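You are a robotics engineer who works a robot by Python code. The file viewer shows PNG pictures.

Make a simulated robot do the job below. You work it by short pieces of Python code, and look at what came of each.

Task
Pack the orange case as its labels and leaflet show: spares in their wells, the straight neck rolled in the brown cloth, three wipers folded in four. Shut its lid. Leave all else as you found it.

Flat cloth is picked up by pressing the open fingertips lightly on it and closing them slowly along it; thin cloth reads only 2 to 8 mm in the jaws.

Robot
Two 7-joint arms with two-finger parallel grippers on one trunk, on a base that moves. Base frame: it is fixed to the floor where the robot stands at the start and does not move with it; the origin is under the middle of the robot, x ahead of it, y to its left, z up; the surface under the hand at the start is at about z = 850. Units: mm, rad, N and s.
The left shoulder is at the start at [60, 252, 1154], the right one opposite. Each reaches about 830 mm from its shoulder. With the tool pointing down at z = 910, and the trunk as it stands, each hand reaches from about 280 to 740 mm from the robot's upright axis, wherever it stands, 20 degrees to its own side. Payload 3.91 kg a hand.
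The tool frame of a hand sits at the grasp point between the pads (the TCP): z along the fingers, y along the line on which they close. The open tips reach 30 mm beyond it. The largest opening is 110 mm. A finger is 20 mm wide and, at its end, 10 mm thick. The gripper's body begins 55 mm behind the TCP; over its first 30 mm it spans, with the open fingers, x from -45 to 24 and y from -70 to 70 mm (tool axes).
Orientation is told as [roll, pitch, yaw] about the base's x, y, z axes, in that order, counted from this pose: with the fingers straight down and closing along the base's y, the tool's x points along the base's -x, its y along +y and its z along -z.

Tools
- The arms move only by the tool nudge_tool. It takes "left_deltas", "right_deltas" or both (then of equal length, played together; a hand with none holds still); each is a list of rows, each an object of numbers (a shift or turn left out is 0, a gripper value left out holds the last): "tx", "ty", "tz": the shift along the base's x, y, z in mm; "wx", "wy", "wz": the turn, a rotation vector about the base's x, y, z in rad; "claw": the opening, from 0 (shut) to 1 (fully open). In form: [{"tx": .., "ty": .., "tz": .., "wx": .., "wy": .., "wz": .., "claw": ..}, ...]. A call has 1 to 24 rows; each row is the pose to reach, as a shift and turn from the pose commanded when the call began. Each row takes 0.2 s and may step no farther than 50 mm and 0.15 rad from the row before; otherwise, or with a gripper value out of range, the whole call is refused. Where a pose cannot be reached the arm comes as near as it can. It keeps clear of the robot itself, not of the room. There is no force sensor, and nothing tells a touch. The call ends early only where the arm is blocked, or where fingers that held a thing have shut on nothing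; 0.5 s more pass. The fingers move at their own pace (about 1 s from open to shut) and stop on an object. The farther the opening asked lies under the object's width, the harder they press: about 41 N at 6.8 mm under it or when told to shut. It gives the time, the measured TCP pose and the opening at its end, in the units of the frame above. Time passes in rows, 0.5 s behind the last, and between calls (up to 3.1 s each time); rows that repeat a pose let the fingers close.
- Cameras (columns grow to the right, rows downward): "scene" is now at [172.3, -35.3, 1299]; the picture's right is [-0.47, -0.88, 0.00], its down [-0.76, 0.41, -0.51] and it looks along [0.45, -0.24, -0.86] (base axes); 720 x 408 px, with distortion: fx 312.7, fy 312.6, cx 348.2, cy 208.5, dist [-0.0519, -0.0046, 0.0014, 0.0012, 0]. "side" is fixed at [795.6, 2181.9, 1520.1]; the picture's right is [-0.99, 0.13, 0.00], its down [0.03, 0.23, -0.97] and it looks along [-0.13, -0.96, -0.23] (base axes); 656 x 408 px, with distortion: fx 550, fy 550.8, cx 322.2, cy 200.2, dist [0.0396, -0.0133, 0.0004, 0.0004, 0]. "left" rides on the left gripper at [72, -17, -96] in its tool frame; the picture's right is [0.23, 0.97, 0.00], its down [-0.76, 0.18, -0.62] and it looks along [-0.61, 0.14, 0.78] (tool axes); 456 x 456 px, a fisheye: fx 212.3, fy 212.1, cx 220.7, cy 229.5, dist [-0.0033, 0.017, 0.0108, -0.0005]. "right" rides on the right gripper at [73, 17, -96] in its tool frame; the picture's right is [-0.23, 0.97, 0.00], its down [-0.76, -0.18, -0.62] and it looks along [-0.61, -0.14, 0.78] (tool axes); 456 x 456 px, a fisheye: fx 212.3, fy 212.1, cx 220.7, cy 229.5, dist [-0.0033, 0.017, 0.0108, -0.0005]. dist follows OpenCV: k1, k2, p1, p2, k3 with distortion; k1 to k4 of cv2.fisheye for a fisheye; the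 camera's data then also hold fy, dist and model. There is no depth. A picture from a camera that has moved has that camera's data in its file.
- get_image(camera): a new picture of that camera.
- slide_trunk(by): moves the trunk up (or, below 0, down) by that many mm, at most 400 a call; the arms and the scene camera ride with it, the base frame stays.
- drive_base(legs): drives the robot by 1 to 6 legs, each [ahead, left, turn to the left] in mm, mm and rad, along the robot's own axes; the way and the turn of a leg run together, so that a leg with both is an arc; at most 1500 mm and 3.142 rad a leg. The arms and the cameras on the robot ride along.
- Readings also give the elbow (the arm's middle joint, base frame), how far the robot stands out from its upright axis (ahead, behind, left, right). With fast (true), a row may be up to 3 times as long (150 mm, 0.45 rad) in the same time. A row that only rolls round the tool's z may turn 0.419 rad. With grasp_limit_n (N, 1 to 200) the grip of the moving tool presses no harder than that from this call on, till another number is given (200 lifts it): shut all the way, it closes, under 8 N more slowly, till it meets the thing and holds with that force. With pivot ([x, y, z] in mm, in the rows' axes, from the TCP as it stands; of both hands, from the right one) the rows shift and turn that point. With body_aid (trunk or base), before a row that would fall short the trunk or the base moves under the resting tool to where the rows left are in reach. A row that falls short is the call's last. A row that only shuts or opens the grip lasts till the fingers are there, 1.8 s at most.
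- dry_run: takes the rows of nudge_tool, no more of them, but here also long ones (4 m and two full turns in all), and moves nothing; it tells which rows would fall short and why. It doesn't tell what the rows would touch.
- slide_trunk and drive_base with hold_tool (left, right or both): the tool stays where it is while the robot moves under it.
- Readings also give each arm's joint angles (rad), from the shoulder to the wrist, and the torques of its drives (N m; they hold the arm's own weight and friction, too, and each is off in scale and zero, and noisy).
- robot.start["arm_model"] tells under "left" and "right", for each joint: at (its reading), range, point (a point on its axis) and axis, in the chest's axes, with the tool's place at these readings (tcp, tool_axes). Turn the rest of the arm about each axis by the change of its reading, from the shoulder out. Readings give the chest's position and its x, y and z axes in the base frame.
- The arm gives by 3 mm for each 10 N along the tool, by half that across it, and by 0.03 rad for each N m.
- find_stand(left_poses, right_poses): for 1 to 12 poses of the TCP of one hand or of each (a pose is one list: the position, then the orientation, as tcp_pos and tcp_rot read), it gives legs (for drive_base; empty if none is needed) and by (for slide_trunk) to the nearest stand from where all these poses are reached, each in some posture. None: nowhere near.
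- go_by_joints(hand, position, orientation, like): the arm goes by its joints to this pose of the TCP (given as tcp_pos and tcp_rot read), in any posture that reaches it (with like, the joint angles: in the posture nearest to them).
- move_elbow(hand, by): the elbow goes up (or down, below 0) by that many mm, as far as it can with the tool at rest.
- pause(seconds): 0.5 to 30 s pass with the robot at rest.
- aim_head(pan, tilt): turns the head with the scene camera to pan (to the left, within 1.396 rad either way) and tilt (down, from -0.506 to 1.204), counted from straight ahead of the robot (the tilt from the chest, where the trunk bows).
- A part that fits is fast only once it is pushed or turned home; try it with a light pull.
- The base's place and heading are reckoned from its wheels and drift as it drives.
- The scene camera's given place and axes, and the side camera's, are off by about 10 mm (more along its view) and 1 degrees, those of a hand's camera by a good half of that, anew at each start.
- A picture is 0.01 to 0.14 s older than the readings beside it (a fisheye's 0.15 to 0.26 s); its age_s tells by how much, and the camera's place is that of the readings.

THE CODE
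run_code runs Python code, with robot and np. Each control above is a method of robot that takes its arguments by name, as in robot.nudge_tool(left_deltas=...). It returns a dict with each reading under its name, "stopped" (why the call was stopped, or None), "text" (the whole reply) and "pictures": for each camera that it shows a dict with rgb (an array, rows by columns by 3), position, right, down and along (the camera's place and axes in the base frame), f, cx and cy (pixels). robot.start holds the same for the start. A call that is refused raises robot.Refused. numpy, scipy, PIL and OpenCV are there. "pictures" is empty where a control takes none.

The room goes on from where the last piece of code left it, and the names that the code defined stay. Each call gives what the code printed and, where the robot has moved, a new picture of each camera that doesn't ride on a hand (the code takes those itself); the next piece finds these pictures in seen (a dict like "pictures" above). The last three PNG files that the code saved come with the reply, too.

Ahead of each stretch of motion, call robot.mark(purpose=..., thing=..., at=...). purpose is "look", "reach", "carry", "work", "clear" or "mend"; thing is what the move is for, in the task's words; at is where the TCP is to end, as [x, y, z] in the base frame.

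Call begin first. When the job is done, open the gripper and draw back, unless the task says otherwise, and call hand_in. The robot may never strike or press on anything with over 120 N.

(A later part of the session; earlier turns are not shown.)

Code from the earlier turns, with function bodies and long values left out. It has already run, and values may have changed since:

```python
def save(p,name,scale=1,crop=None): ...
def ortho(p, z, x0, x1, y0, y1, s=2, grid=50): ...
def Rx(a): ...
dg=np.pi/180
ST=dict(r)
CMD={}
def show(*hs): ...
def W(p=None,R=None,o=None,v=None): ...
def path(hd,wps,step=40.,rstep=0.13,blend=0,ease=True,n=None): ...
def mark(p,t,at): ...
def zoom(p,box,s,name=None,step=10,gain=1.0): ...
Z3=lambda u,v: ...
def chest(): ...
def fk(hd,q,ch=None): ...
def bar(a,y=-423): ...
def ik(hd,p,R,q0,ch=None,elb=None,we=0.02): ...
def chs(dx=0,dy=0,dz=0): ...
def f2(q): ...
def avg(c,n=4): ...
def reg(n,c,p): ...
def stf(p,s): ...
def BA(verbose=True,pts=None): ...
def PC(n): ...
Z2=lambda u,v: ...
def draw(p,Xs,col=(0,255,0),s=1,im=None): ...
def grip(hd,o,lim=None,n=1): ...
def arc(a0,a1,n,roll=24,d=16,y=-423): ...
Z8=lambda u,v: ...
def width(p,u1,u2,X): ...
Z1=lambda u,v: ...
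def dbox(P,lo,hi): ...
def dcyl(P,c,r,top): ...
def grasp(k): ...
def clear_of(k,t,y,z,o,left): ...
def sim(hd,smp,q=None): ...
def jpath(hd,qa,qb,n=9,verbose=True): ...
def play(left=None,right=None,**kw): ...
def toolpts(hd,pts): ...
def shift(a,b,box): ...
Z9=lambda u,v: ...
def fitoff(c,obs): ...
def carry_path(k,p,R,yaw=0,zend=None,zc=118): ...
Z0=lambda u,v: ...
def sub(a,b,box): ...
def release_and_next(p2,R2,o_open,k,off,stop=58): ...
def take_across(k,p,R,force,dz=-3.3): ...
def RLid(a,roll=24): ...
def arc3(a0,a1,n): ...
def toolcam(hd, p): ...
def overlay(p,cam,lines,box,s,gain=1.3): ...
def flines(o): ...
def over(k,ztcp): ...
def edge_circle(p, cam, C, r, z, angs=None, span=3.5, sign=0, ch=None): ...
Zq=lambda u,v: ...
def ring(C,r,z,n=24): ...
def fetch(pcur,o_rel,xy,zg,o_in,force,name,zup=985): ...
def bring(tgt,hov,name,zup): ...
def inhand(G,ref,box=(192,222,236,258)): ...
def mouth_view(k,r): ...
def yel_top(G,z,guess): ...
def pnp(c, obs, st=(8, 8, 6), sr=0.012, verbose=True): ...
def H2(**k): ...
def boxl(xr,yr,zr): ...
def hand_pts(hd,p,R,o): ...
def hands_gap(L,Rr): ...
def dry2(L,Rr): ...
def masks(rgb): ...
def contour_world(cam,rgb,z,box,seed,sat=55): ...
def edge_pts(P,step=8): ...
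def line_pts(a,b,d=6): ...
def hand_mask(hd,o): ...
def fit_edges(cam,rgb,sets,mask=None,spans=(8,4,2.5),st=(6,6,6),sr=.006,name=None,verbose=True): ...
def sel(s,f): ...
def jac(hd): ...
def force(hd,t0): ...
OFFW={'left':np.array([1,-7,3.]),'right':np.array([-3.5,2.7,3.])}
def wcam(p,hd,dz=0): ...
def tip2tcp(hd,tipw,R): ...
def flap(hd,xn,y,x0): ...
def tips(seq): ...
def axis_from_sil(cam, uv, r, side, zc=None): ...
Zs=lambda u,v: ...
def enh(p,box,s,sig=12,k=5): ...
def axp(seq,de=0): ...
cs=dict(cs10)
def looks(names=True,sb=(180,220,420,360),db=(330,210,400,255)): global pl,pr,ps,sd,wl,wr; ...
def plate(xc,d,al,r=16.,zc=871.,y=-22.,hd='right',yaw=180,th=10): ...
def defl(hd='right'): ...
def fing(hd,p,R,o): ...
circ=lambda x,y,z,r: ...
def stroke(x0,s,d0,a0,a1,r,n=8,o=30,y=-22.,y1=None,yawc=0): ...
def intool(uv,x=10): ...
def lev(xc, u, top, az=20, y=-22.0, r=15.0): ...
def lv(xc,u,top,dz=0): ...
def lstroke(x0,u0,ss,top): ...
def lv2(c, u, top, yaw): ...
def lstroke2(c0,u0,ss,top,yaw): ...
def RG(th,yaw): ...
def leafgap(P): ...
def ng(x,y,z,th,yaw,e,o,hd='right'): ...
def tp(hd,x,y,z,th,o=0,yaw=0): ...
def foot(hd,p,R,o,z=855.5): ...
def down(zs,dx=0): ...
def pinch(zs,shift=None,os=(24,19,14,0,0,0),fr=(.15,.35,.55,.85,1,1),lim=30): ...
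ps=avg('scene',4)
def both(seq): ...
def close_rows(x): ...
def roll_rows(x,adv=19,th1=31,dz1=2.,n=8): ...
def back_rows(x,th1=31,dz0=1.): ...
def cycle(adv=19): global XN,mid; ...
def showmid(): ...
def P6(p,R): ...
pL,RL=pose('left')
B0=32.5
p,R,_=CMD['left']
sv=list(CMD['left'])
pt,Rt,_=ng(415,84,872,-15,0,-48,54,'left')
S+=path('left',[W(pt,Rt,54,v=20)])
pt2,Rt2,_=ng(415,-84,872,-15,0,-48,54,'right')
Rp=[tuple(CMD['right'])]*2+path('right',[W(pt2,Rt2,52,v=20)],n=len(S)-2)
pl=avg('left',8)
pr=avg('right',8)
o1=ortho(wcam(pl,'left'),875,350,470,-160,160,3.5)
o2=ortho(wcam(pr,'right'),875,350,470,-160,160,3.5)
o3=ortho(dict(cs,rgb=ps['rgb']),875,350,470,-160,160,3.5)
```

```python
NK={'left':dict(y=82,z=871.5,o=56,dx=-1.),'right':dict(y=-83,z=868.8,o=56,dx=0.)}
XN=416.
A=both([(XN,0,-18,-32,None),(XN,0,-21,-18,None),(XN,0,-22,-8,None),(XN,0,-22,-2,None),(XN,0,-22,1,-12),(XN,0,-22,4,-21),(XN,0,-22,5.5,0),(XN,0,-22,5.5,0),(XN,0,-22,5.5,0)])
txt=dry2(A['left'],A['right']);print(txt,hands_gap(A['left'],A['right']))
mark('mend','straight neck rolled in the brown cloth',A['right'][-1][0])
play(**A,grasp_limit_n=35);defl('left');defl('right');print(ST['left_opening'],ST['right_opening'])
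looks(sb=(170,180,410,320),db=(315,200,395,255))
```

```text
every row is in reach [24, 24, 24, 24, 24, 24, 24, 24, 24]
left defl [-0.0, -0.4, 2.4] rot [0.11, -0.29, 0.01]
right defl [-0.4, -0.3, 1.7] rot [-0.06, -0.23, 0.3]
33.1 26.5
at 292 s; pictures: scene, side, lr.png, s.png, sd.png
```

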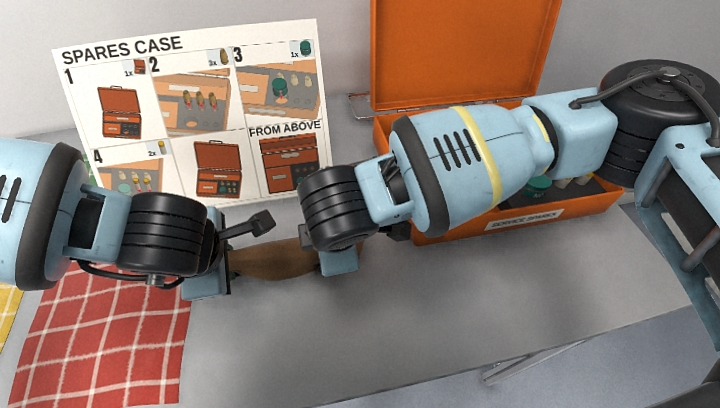

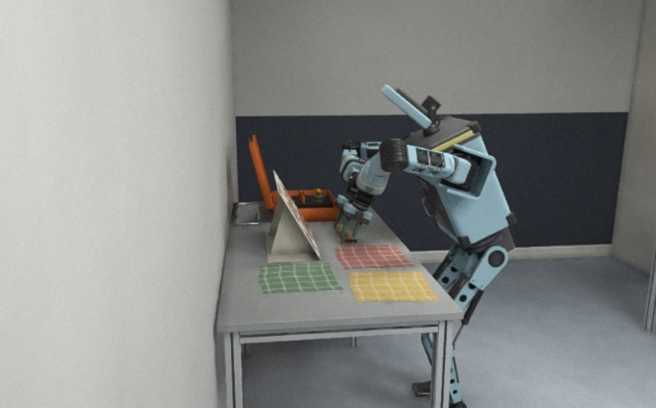

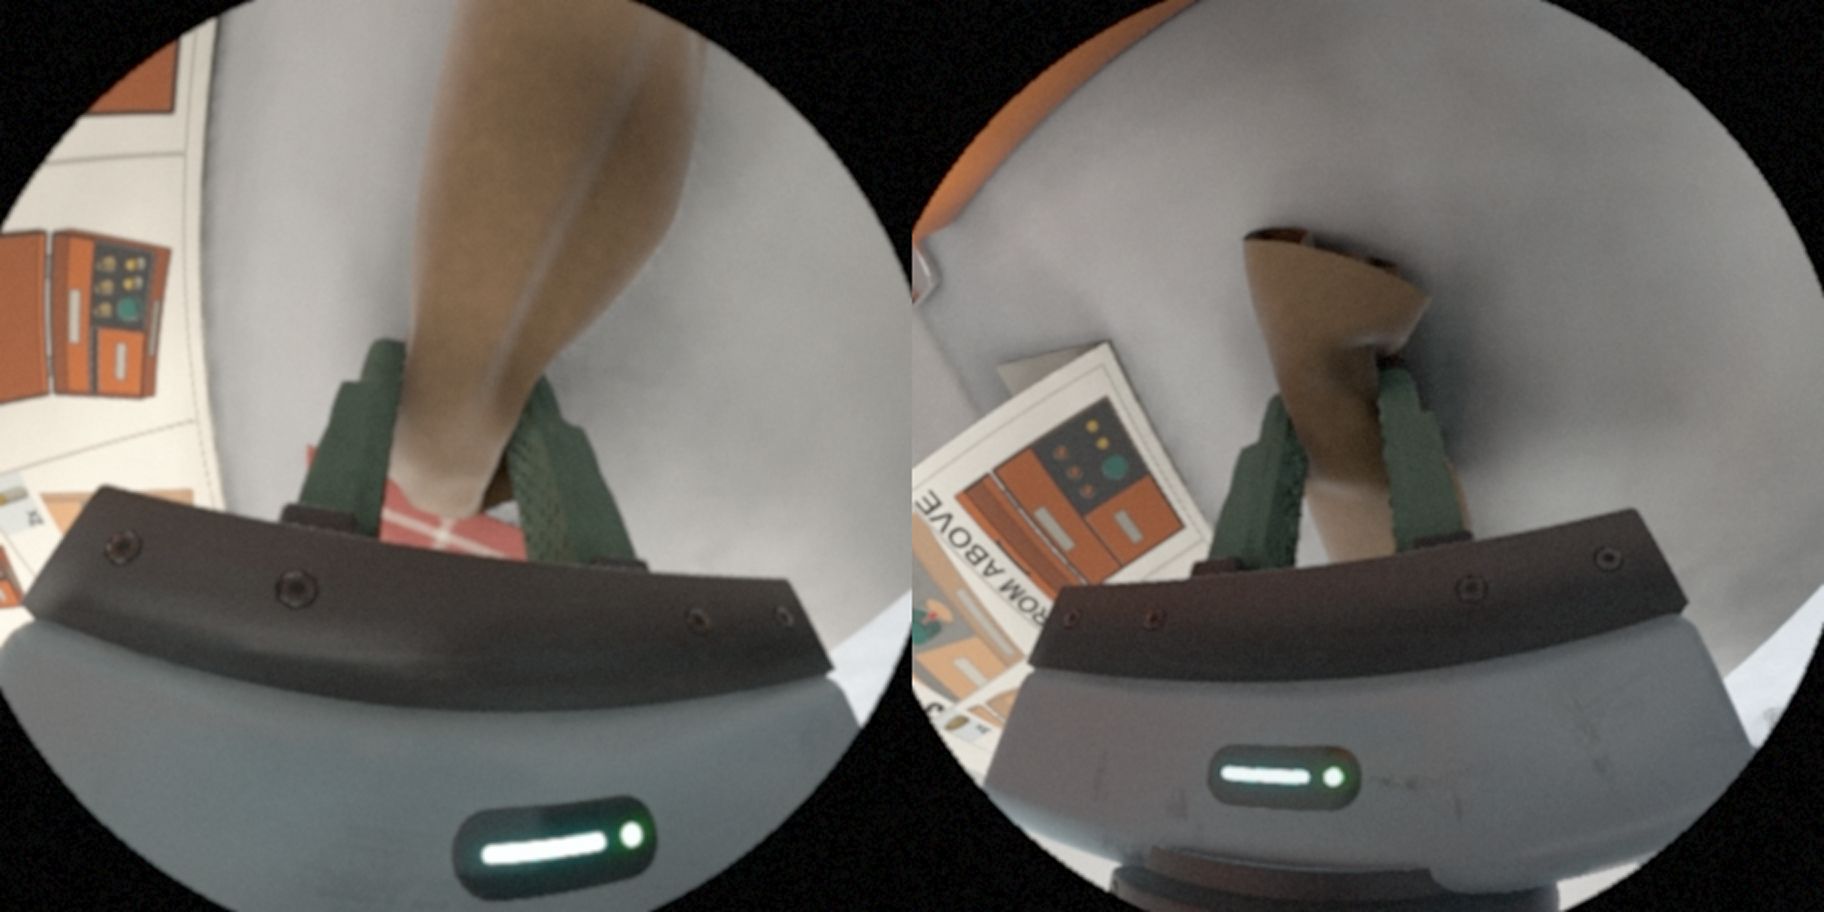

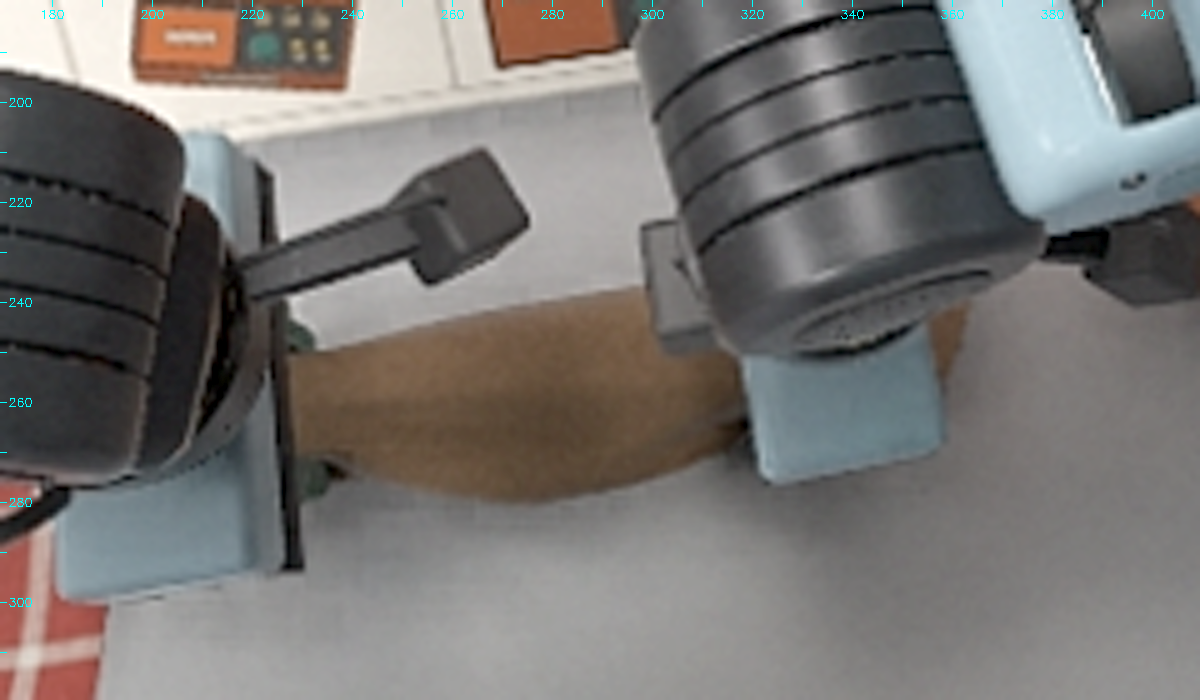

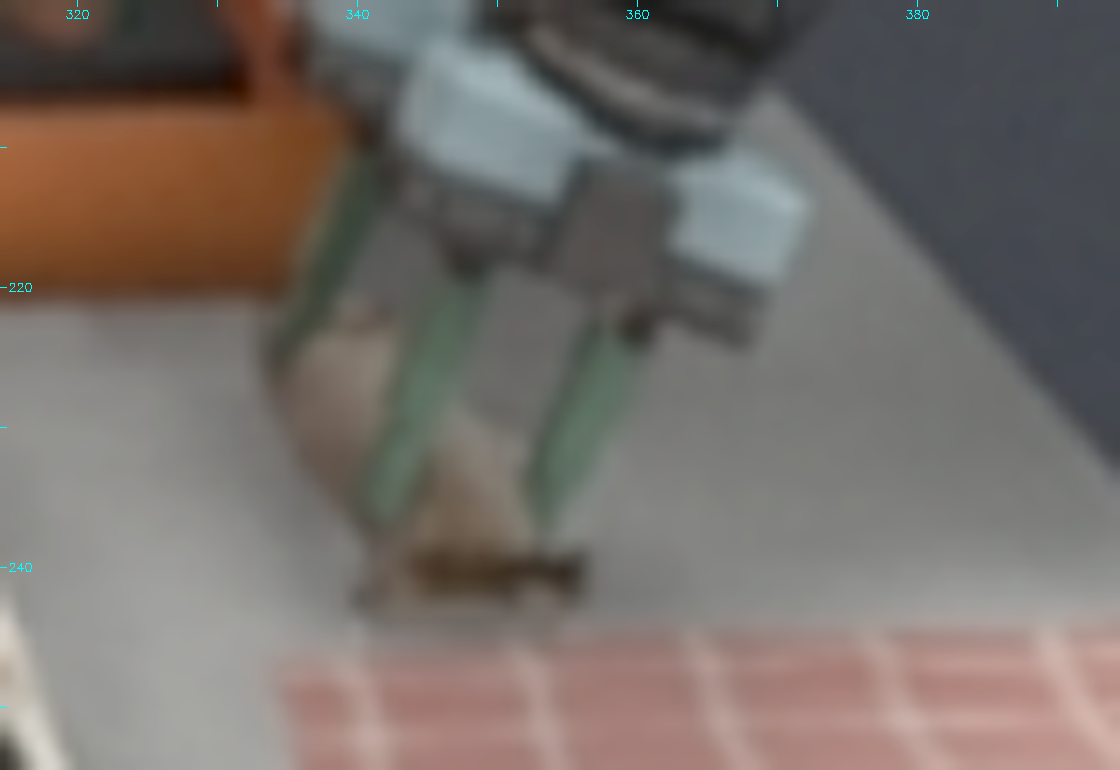

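```python
A=both([(417,5,-19,5.5,0),(418,11,-13,5.5,0),(417,17,-6,5.5,0),(413,22,1,5.5,0),(407,25,8,5.5,0),(399,26,15,5.5,0),(391,24,21,5.5,0),(384,21,26,5.5,0),(379,18,29,5.5,0)])
mark('mend','straight neck rolled in the brown cloth',A['right'][-1][0])
play(**A);defl('left');defl('right');print(ST['left_opening'],ST['right_opening'])
looks(sb=(170,190,410,330),db=(315,200,395,255))
```

```text
left defl [0.7, 0.0, -0.4] rot [0.0, -0.18, 0.3]
right defl [-0.3, -0.3, 0.2] rot [0.12, -0.12, 0.41]
32.8 26.1
at 295 s; pictures: scene, side, lr.png, s.png, sd.png
```

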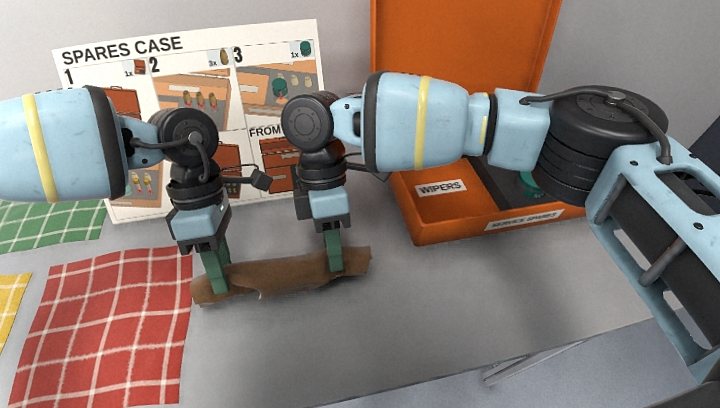

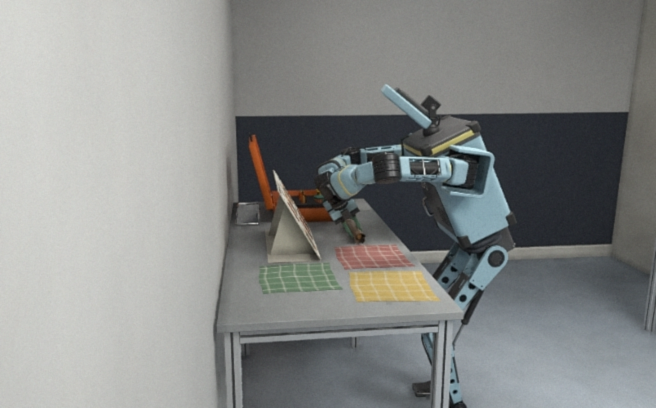

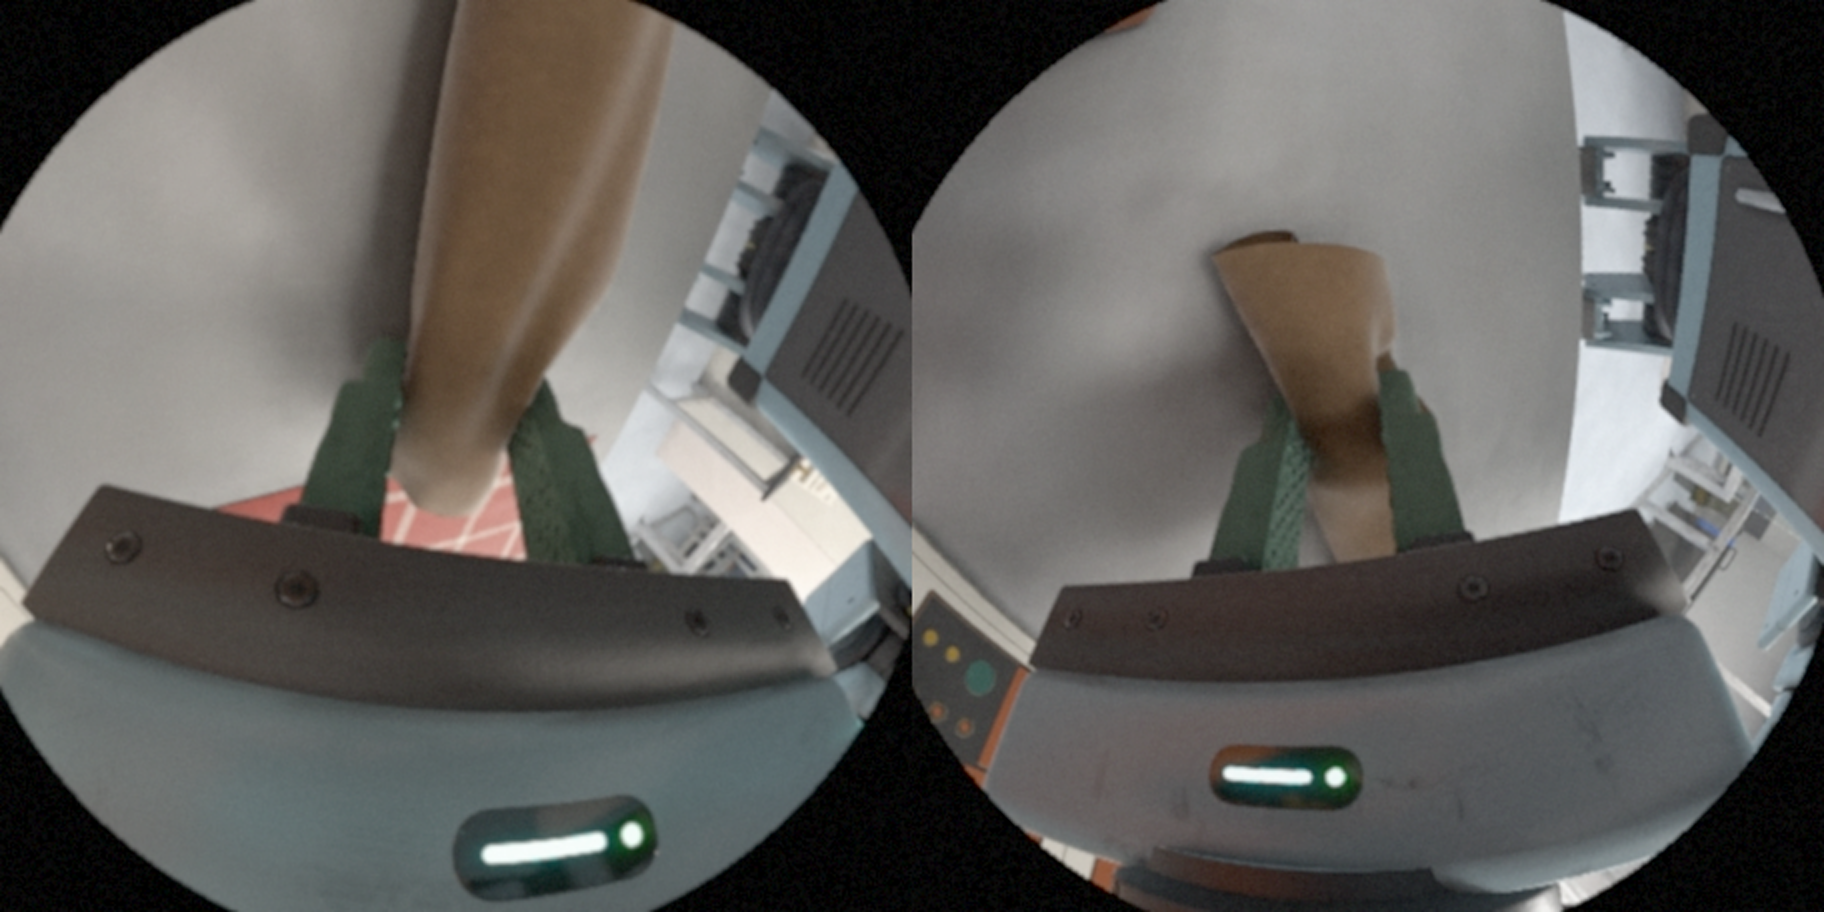

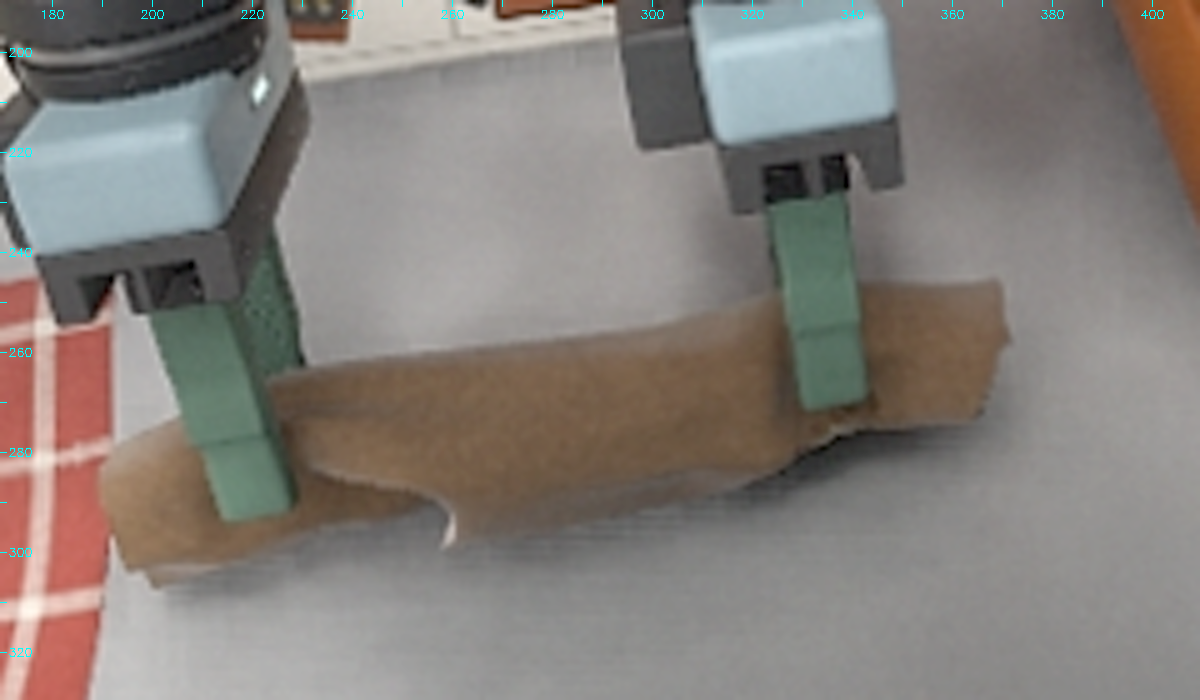

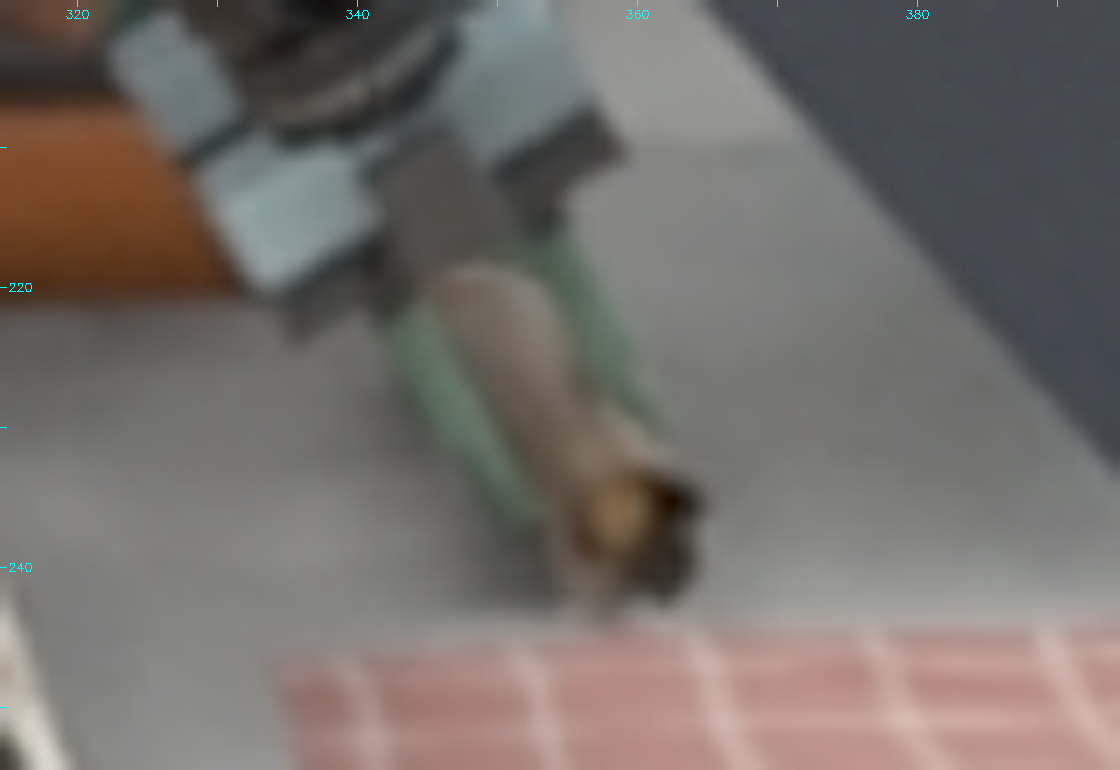

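```python
ps=avg('scene',12);zoom(ps,(185,240,380,320),9,'s.png',gain=1.8)
save(enh(ps,(185,240,380,320),9,sig=8,k=5),'e.png')
sd=avg('side',16);zoom(sd,(345,222,372,248),30,'sd.png',gain=1.8)
```

```text
at 295 s; pictures: s.png, e.png, sd.png
```

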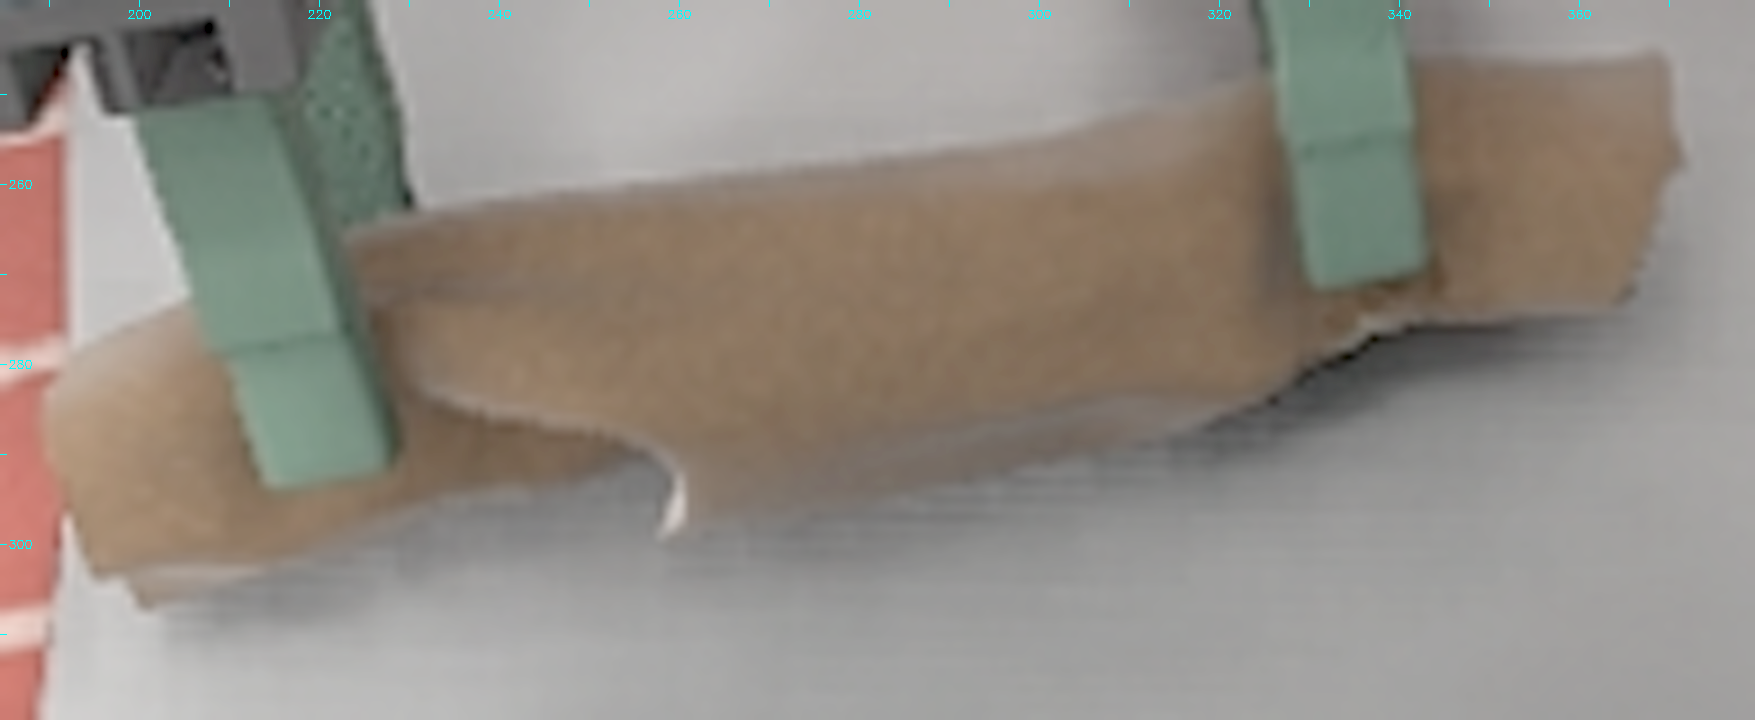

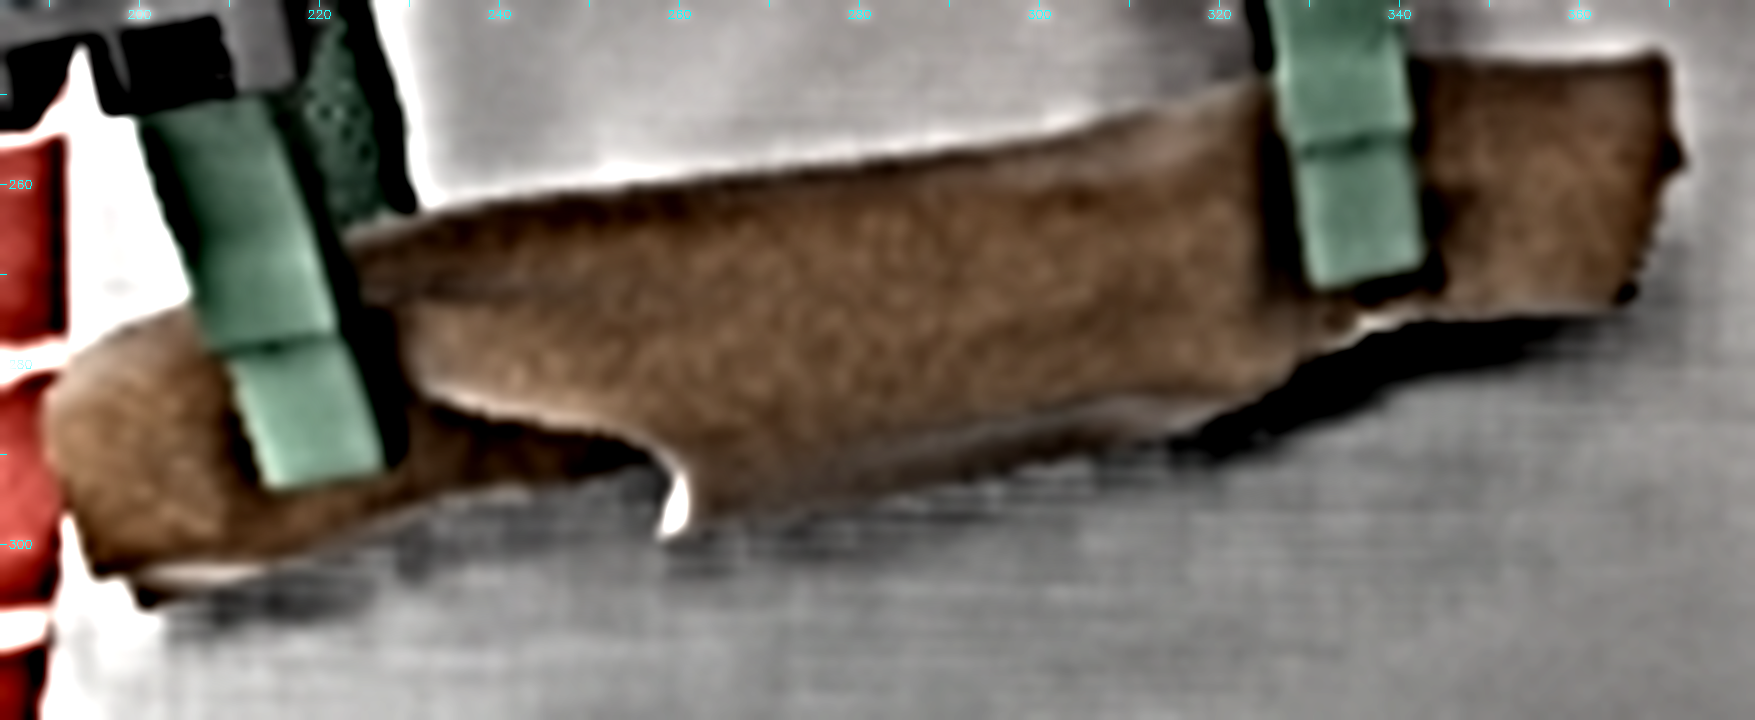

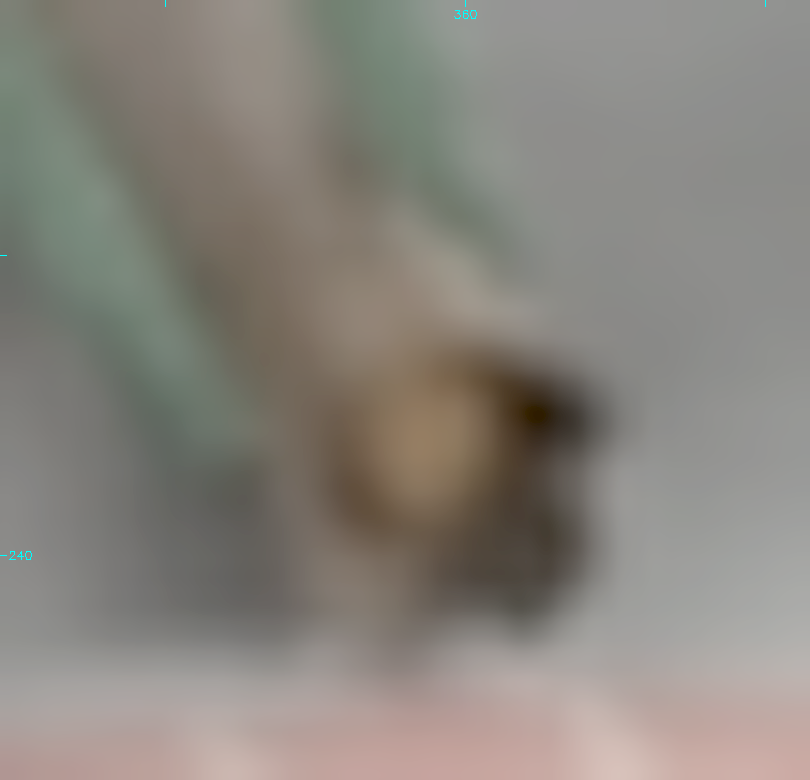

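```python
A=both([(376,15,23,5.5,0),(372,11,16,5.5,0),(367,7,8,5.5,0),(362,4,0,5.5,0),(358,2.3,-6,5.5,0),(357,1.5,-8,5.5,0)])
mark('mend','straight neck rolled in the brown cloth',A['right'][-1][0])
play(**A);defl('left');defl('right');print(ST['left_opening'],ST['right_opening'])
looks(sb=(170,200,410,340),db=(325,200,405,255))
```

```text
left defl [0.3, -0.8, 4.6] rot [-0.17, -0.82, 0.07]
right defl [-0.1, -0.3, 2.6] rot [0.29, -0.31, 0.01]
32.8 25.7
at 296 s; pictures: scene, side, lr.png, s.png, sd.png
```

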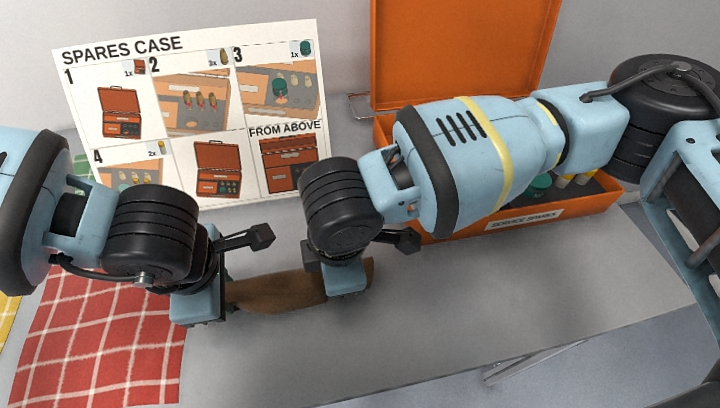

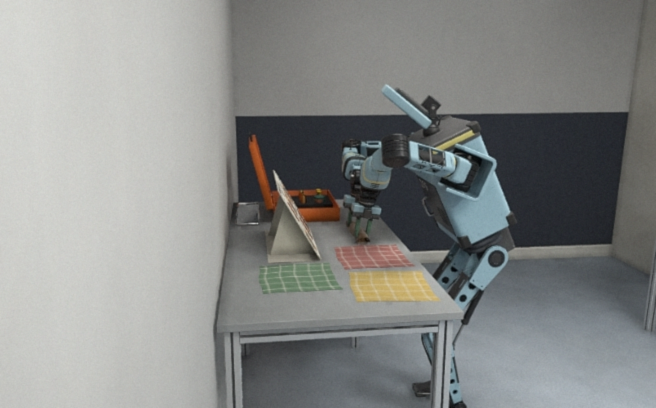

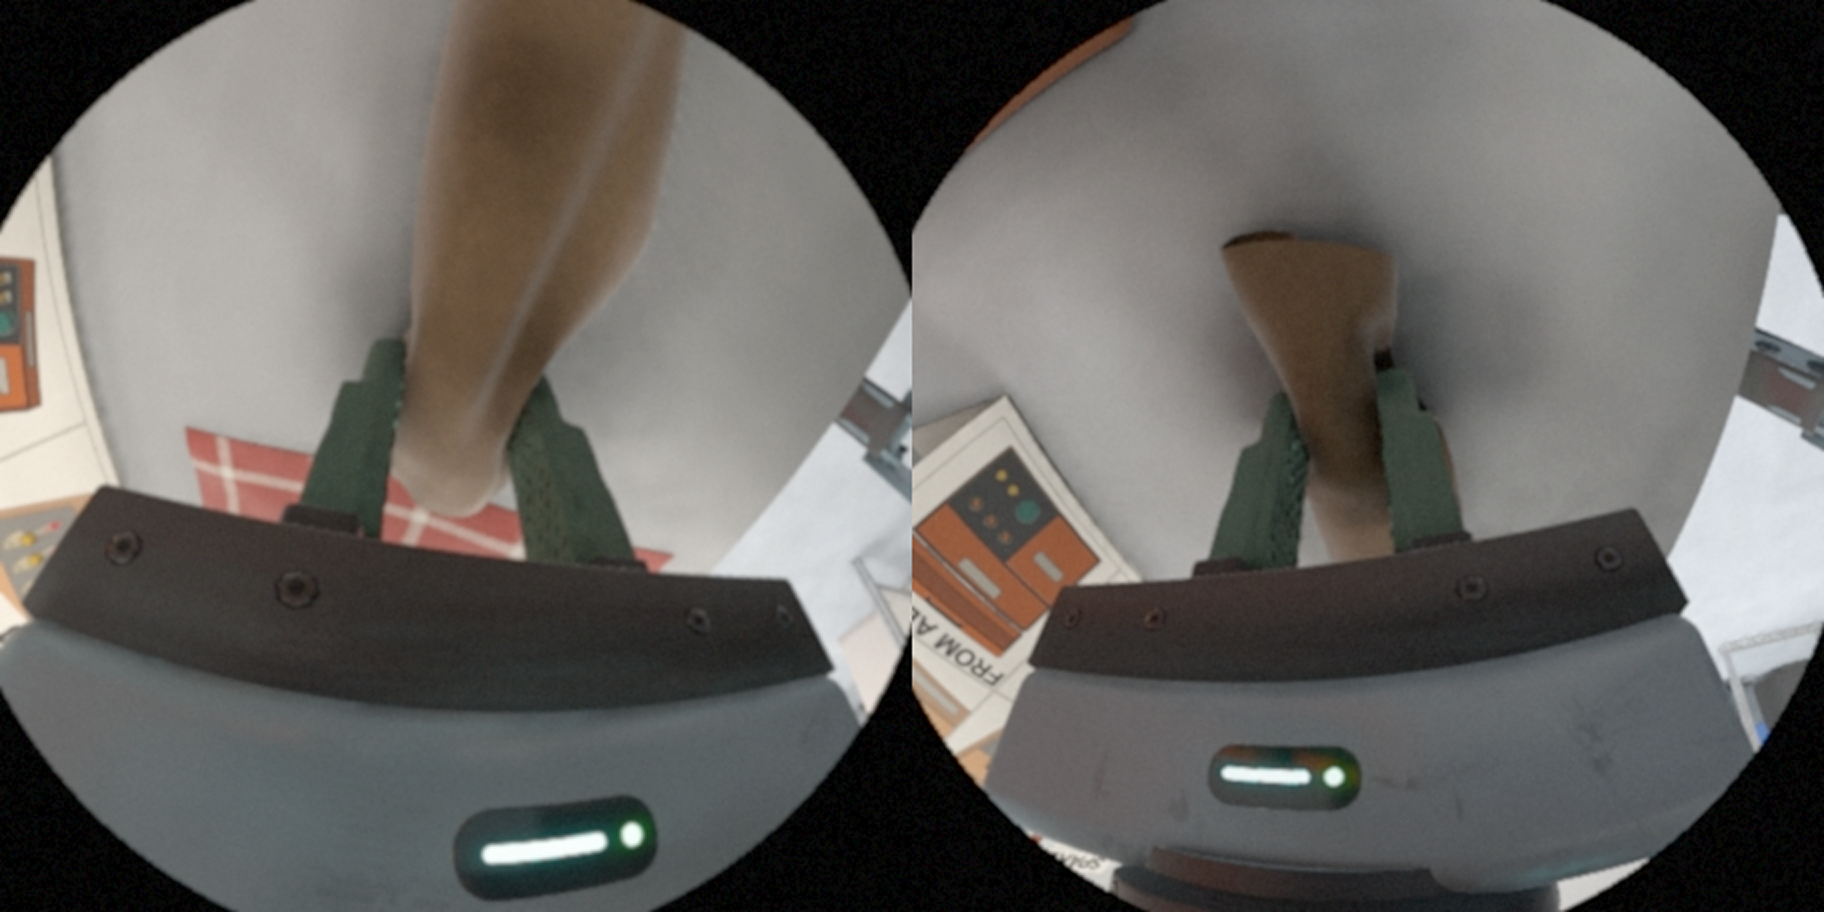

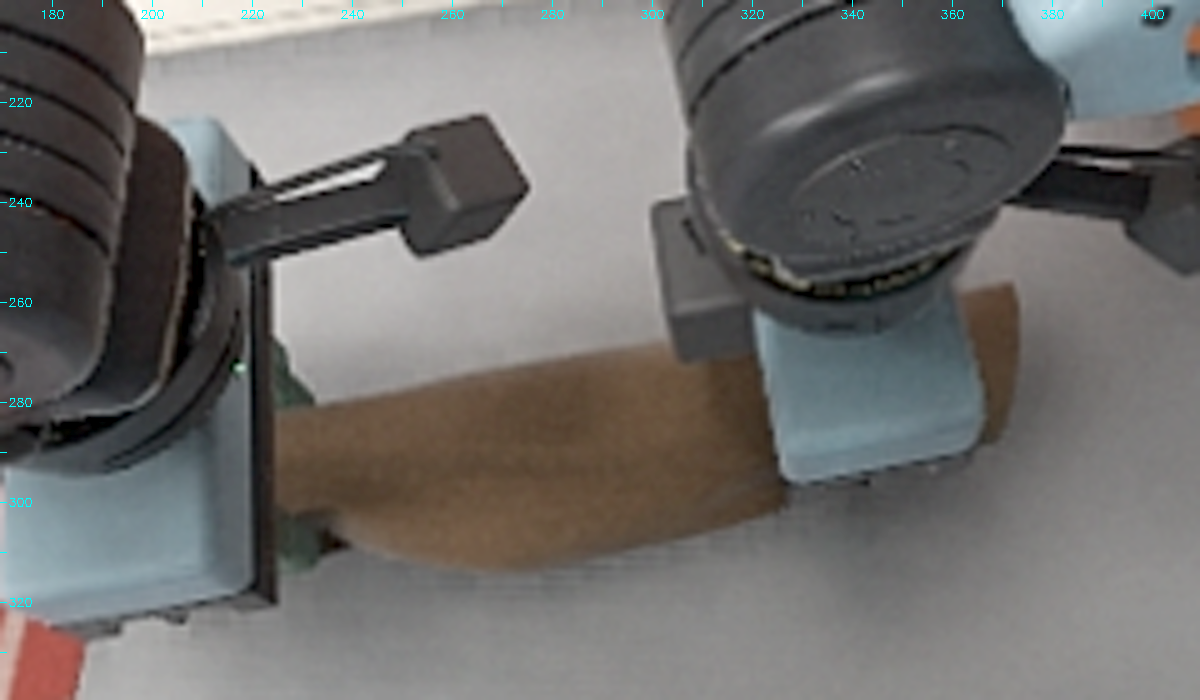

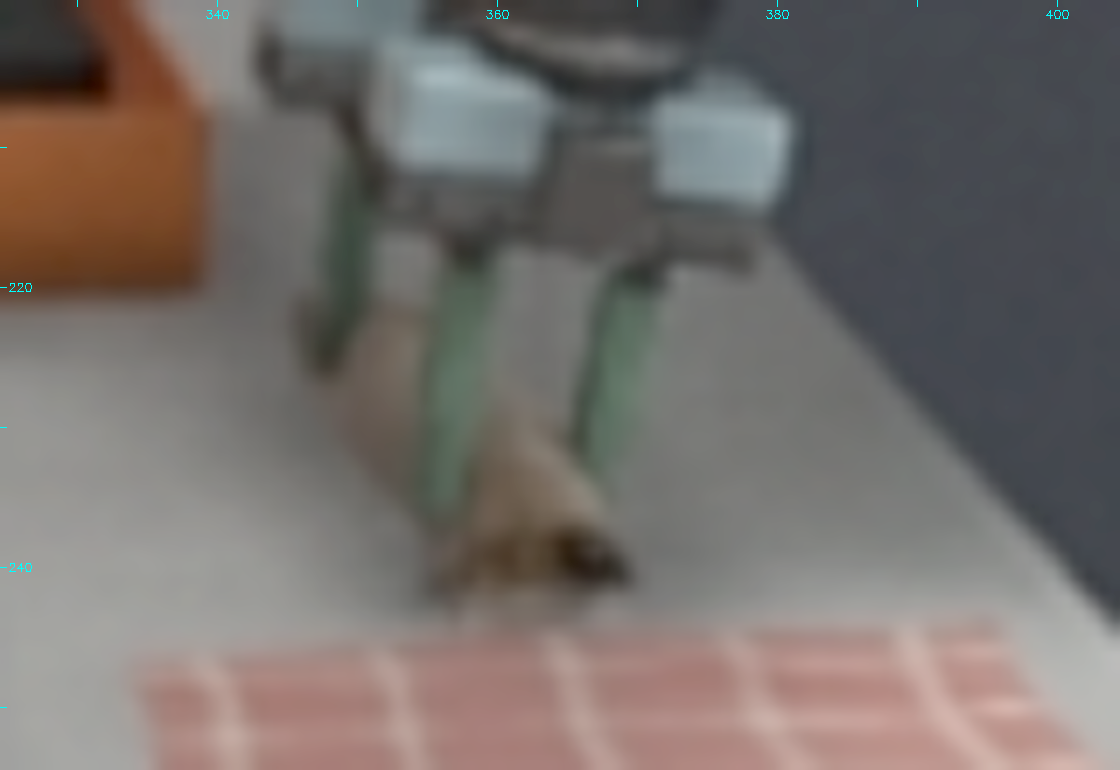

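```python
EH={'left':11.5,'right':9.8}
def both2(seq,ys=None,off=None):
    out={}
    for hd,k in NK.items():
        out[hd]=[ng(x+k['dx'],(k['y'] if ys is None else ys[hd])+dy,k['z']+dz,th,0,EH[hd]+de,(o if o==0 else o+(33 if hd=='left' else 26.5)),hd) for x,dy,dz,th,de,o in seq]
    return out
A=both2([(357,0,3,-8,-5,7),(357,0,2,-8,-4,8),(357,0,.5,-8,-2,8),(357,0,.5,-8,0,8),(357,0,.5,-8,0,0),(357,0,.5,-8,0,0),(357,0,.5,-8,0,0)])
mark('reach','straight neck rolled in the brown cloth',A['right'][-1][0])
play(**A,grasp_limit_n=41);defl('left');defl('right');print(ST['left_opening'],ST['right_opening'])
looks(sb=(170,200,410,340),db=(325,200,405,255))
```

```text
left defl [-0.4, -0.3, 1.0] rot [0.11, -0.08, 0.3]
right defl [-0.6, 0.1, -0.0] rot [-0.11, -0.14, -0.1]
34.7 26.1
at 299 s; pictures: scene, side, lr.png, s.png, sd.png
```

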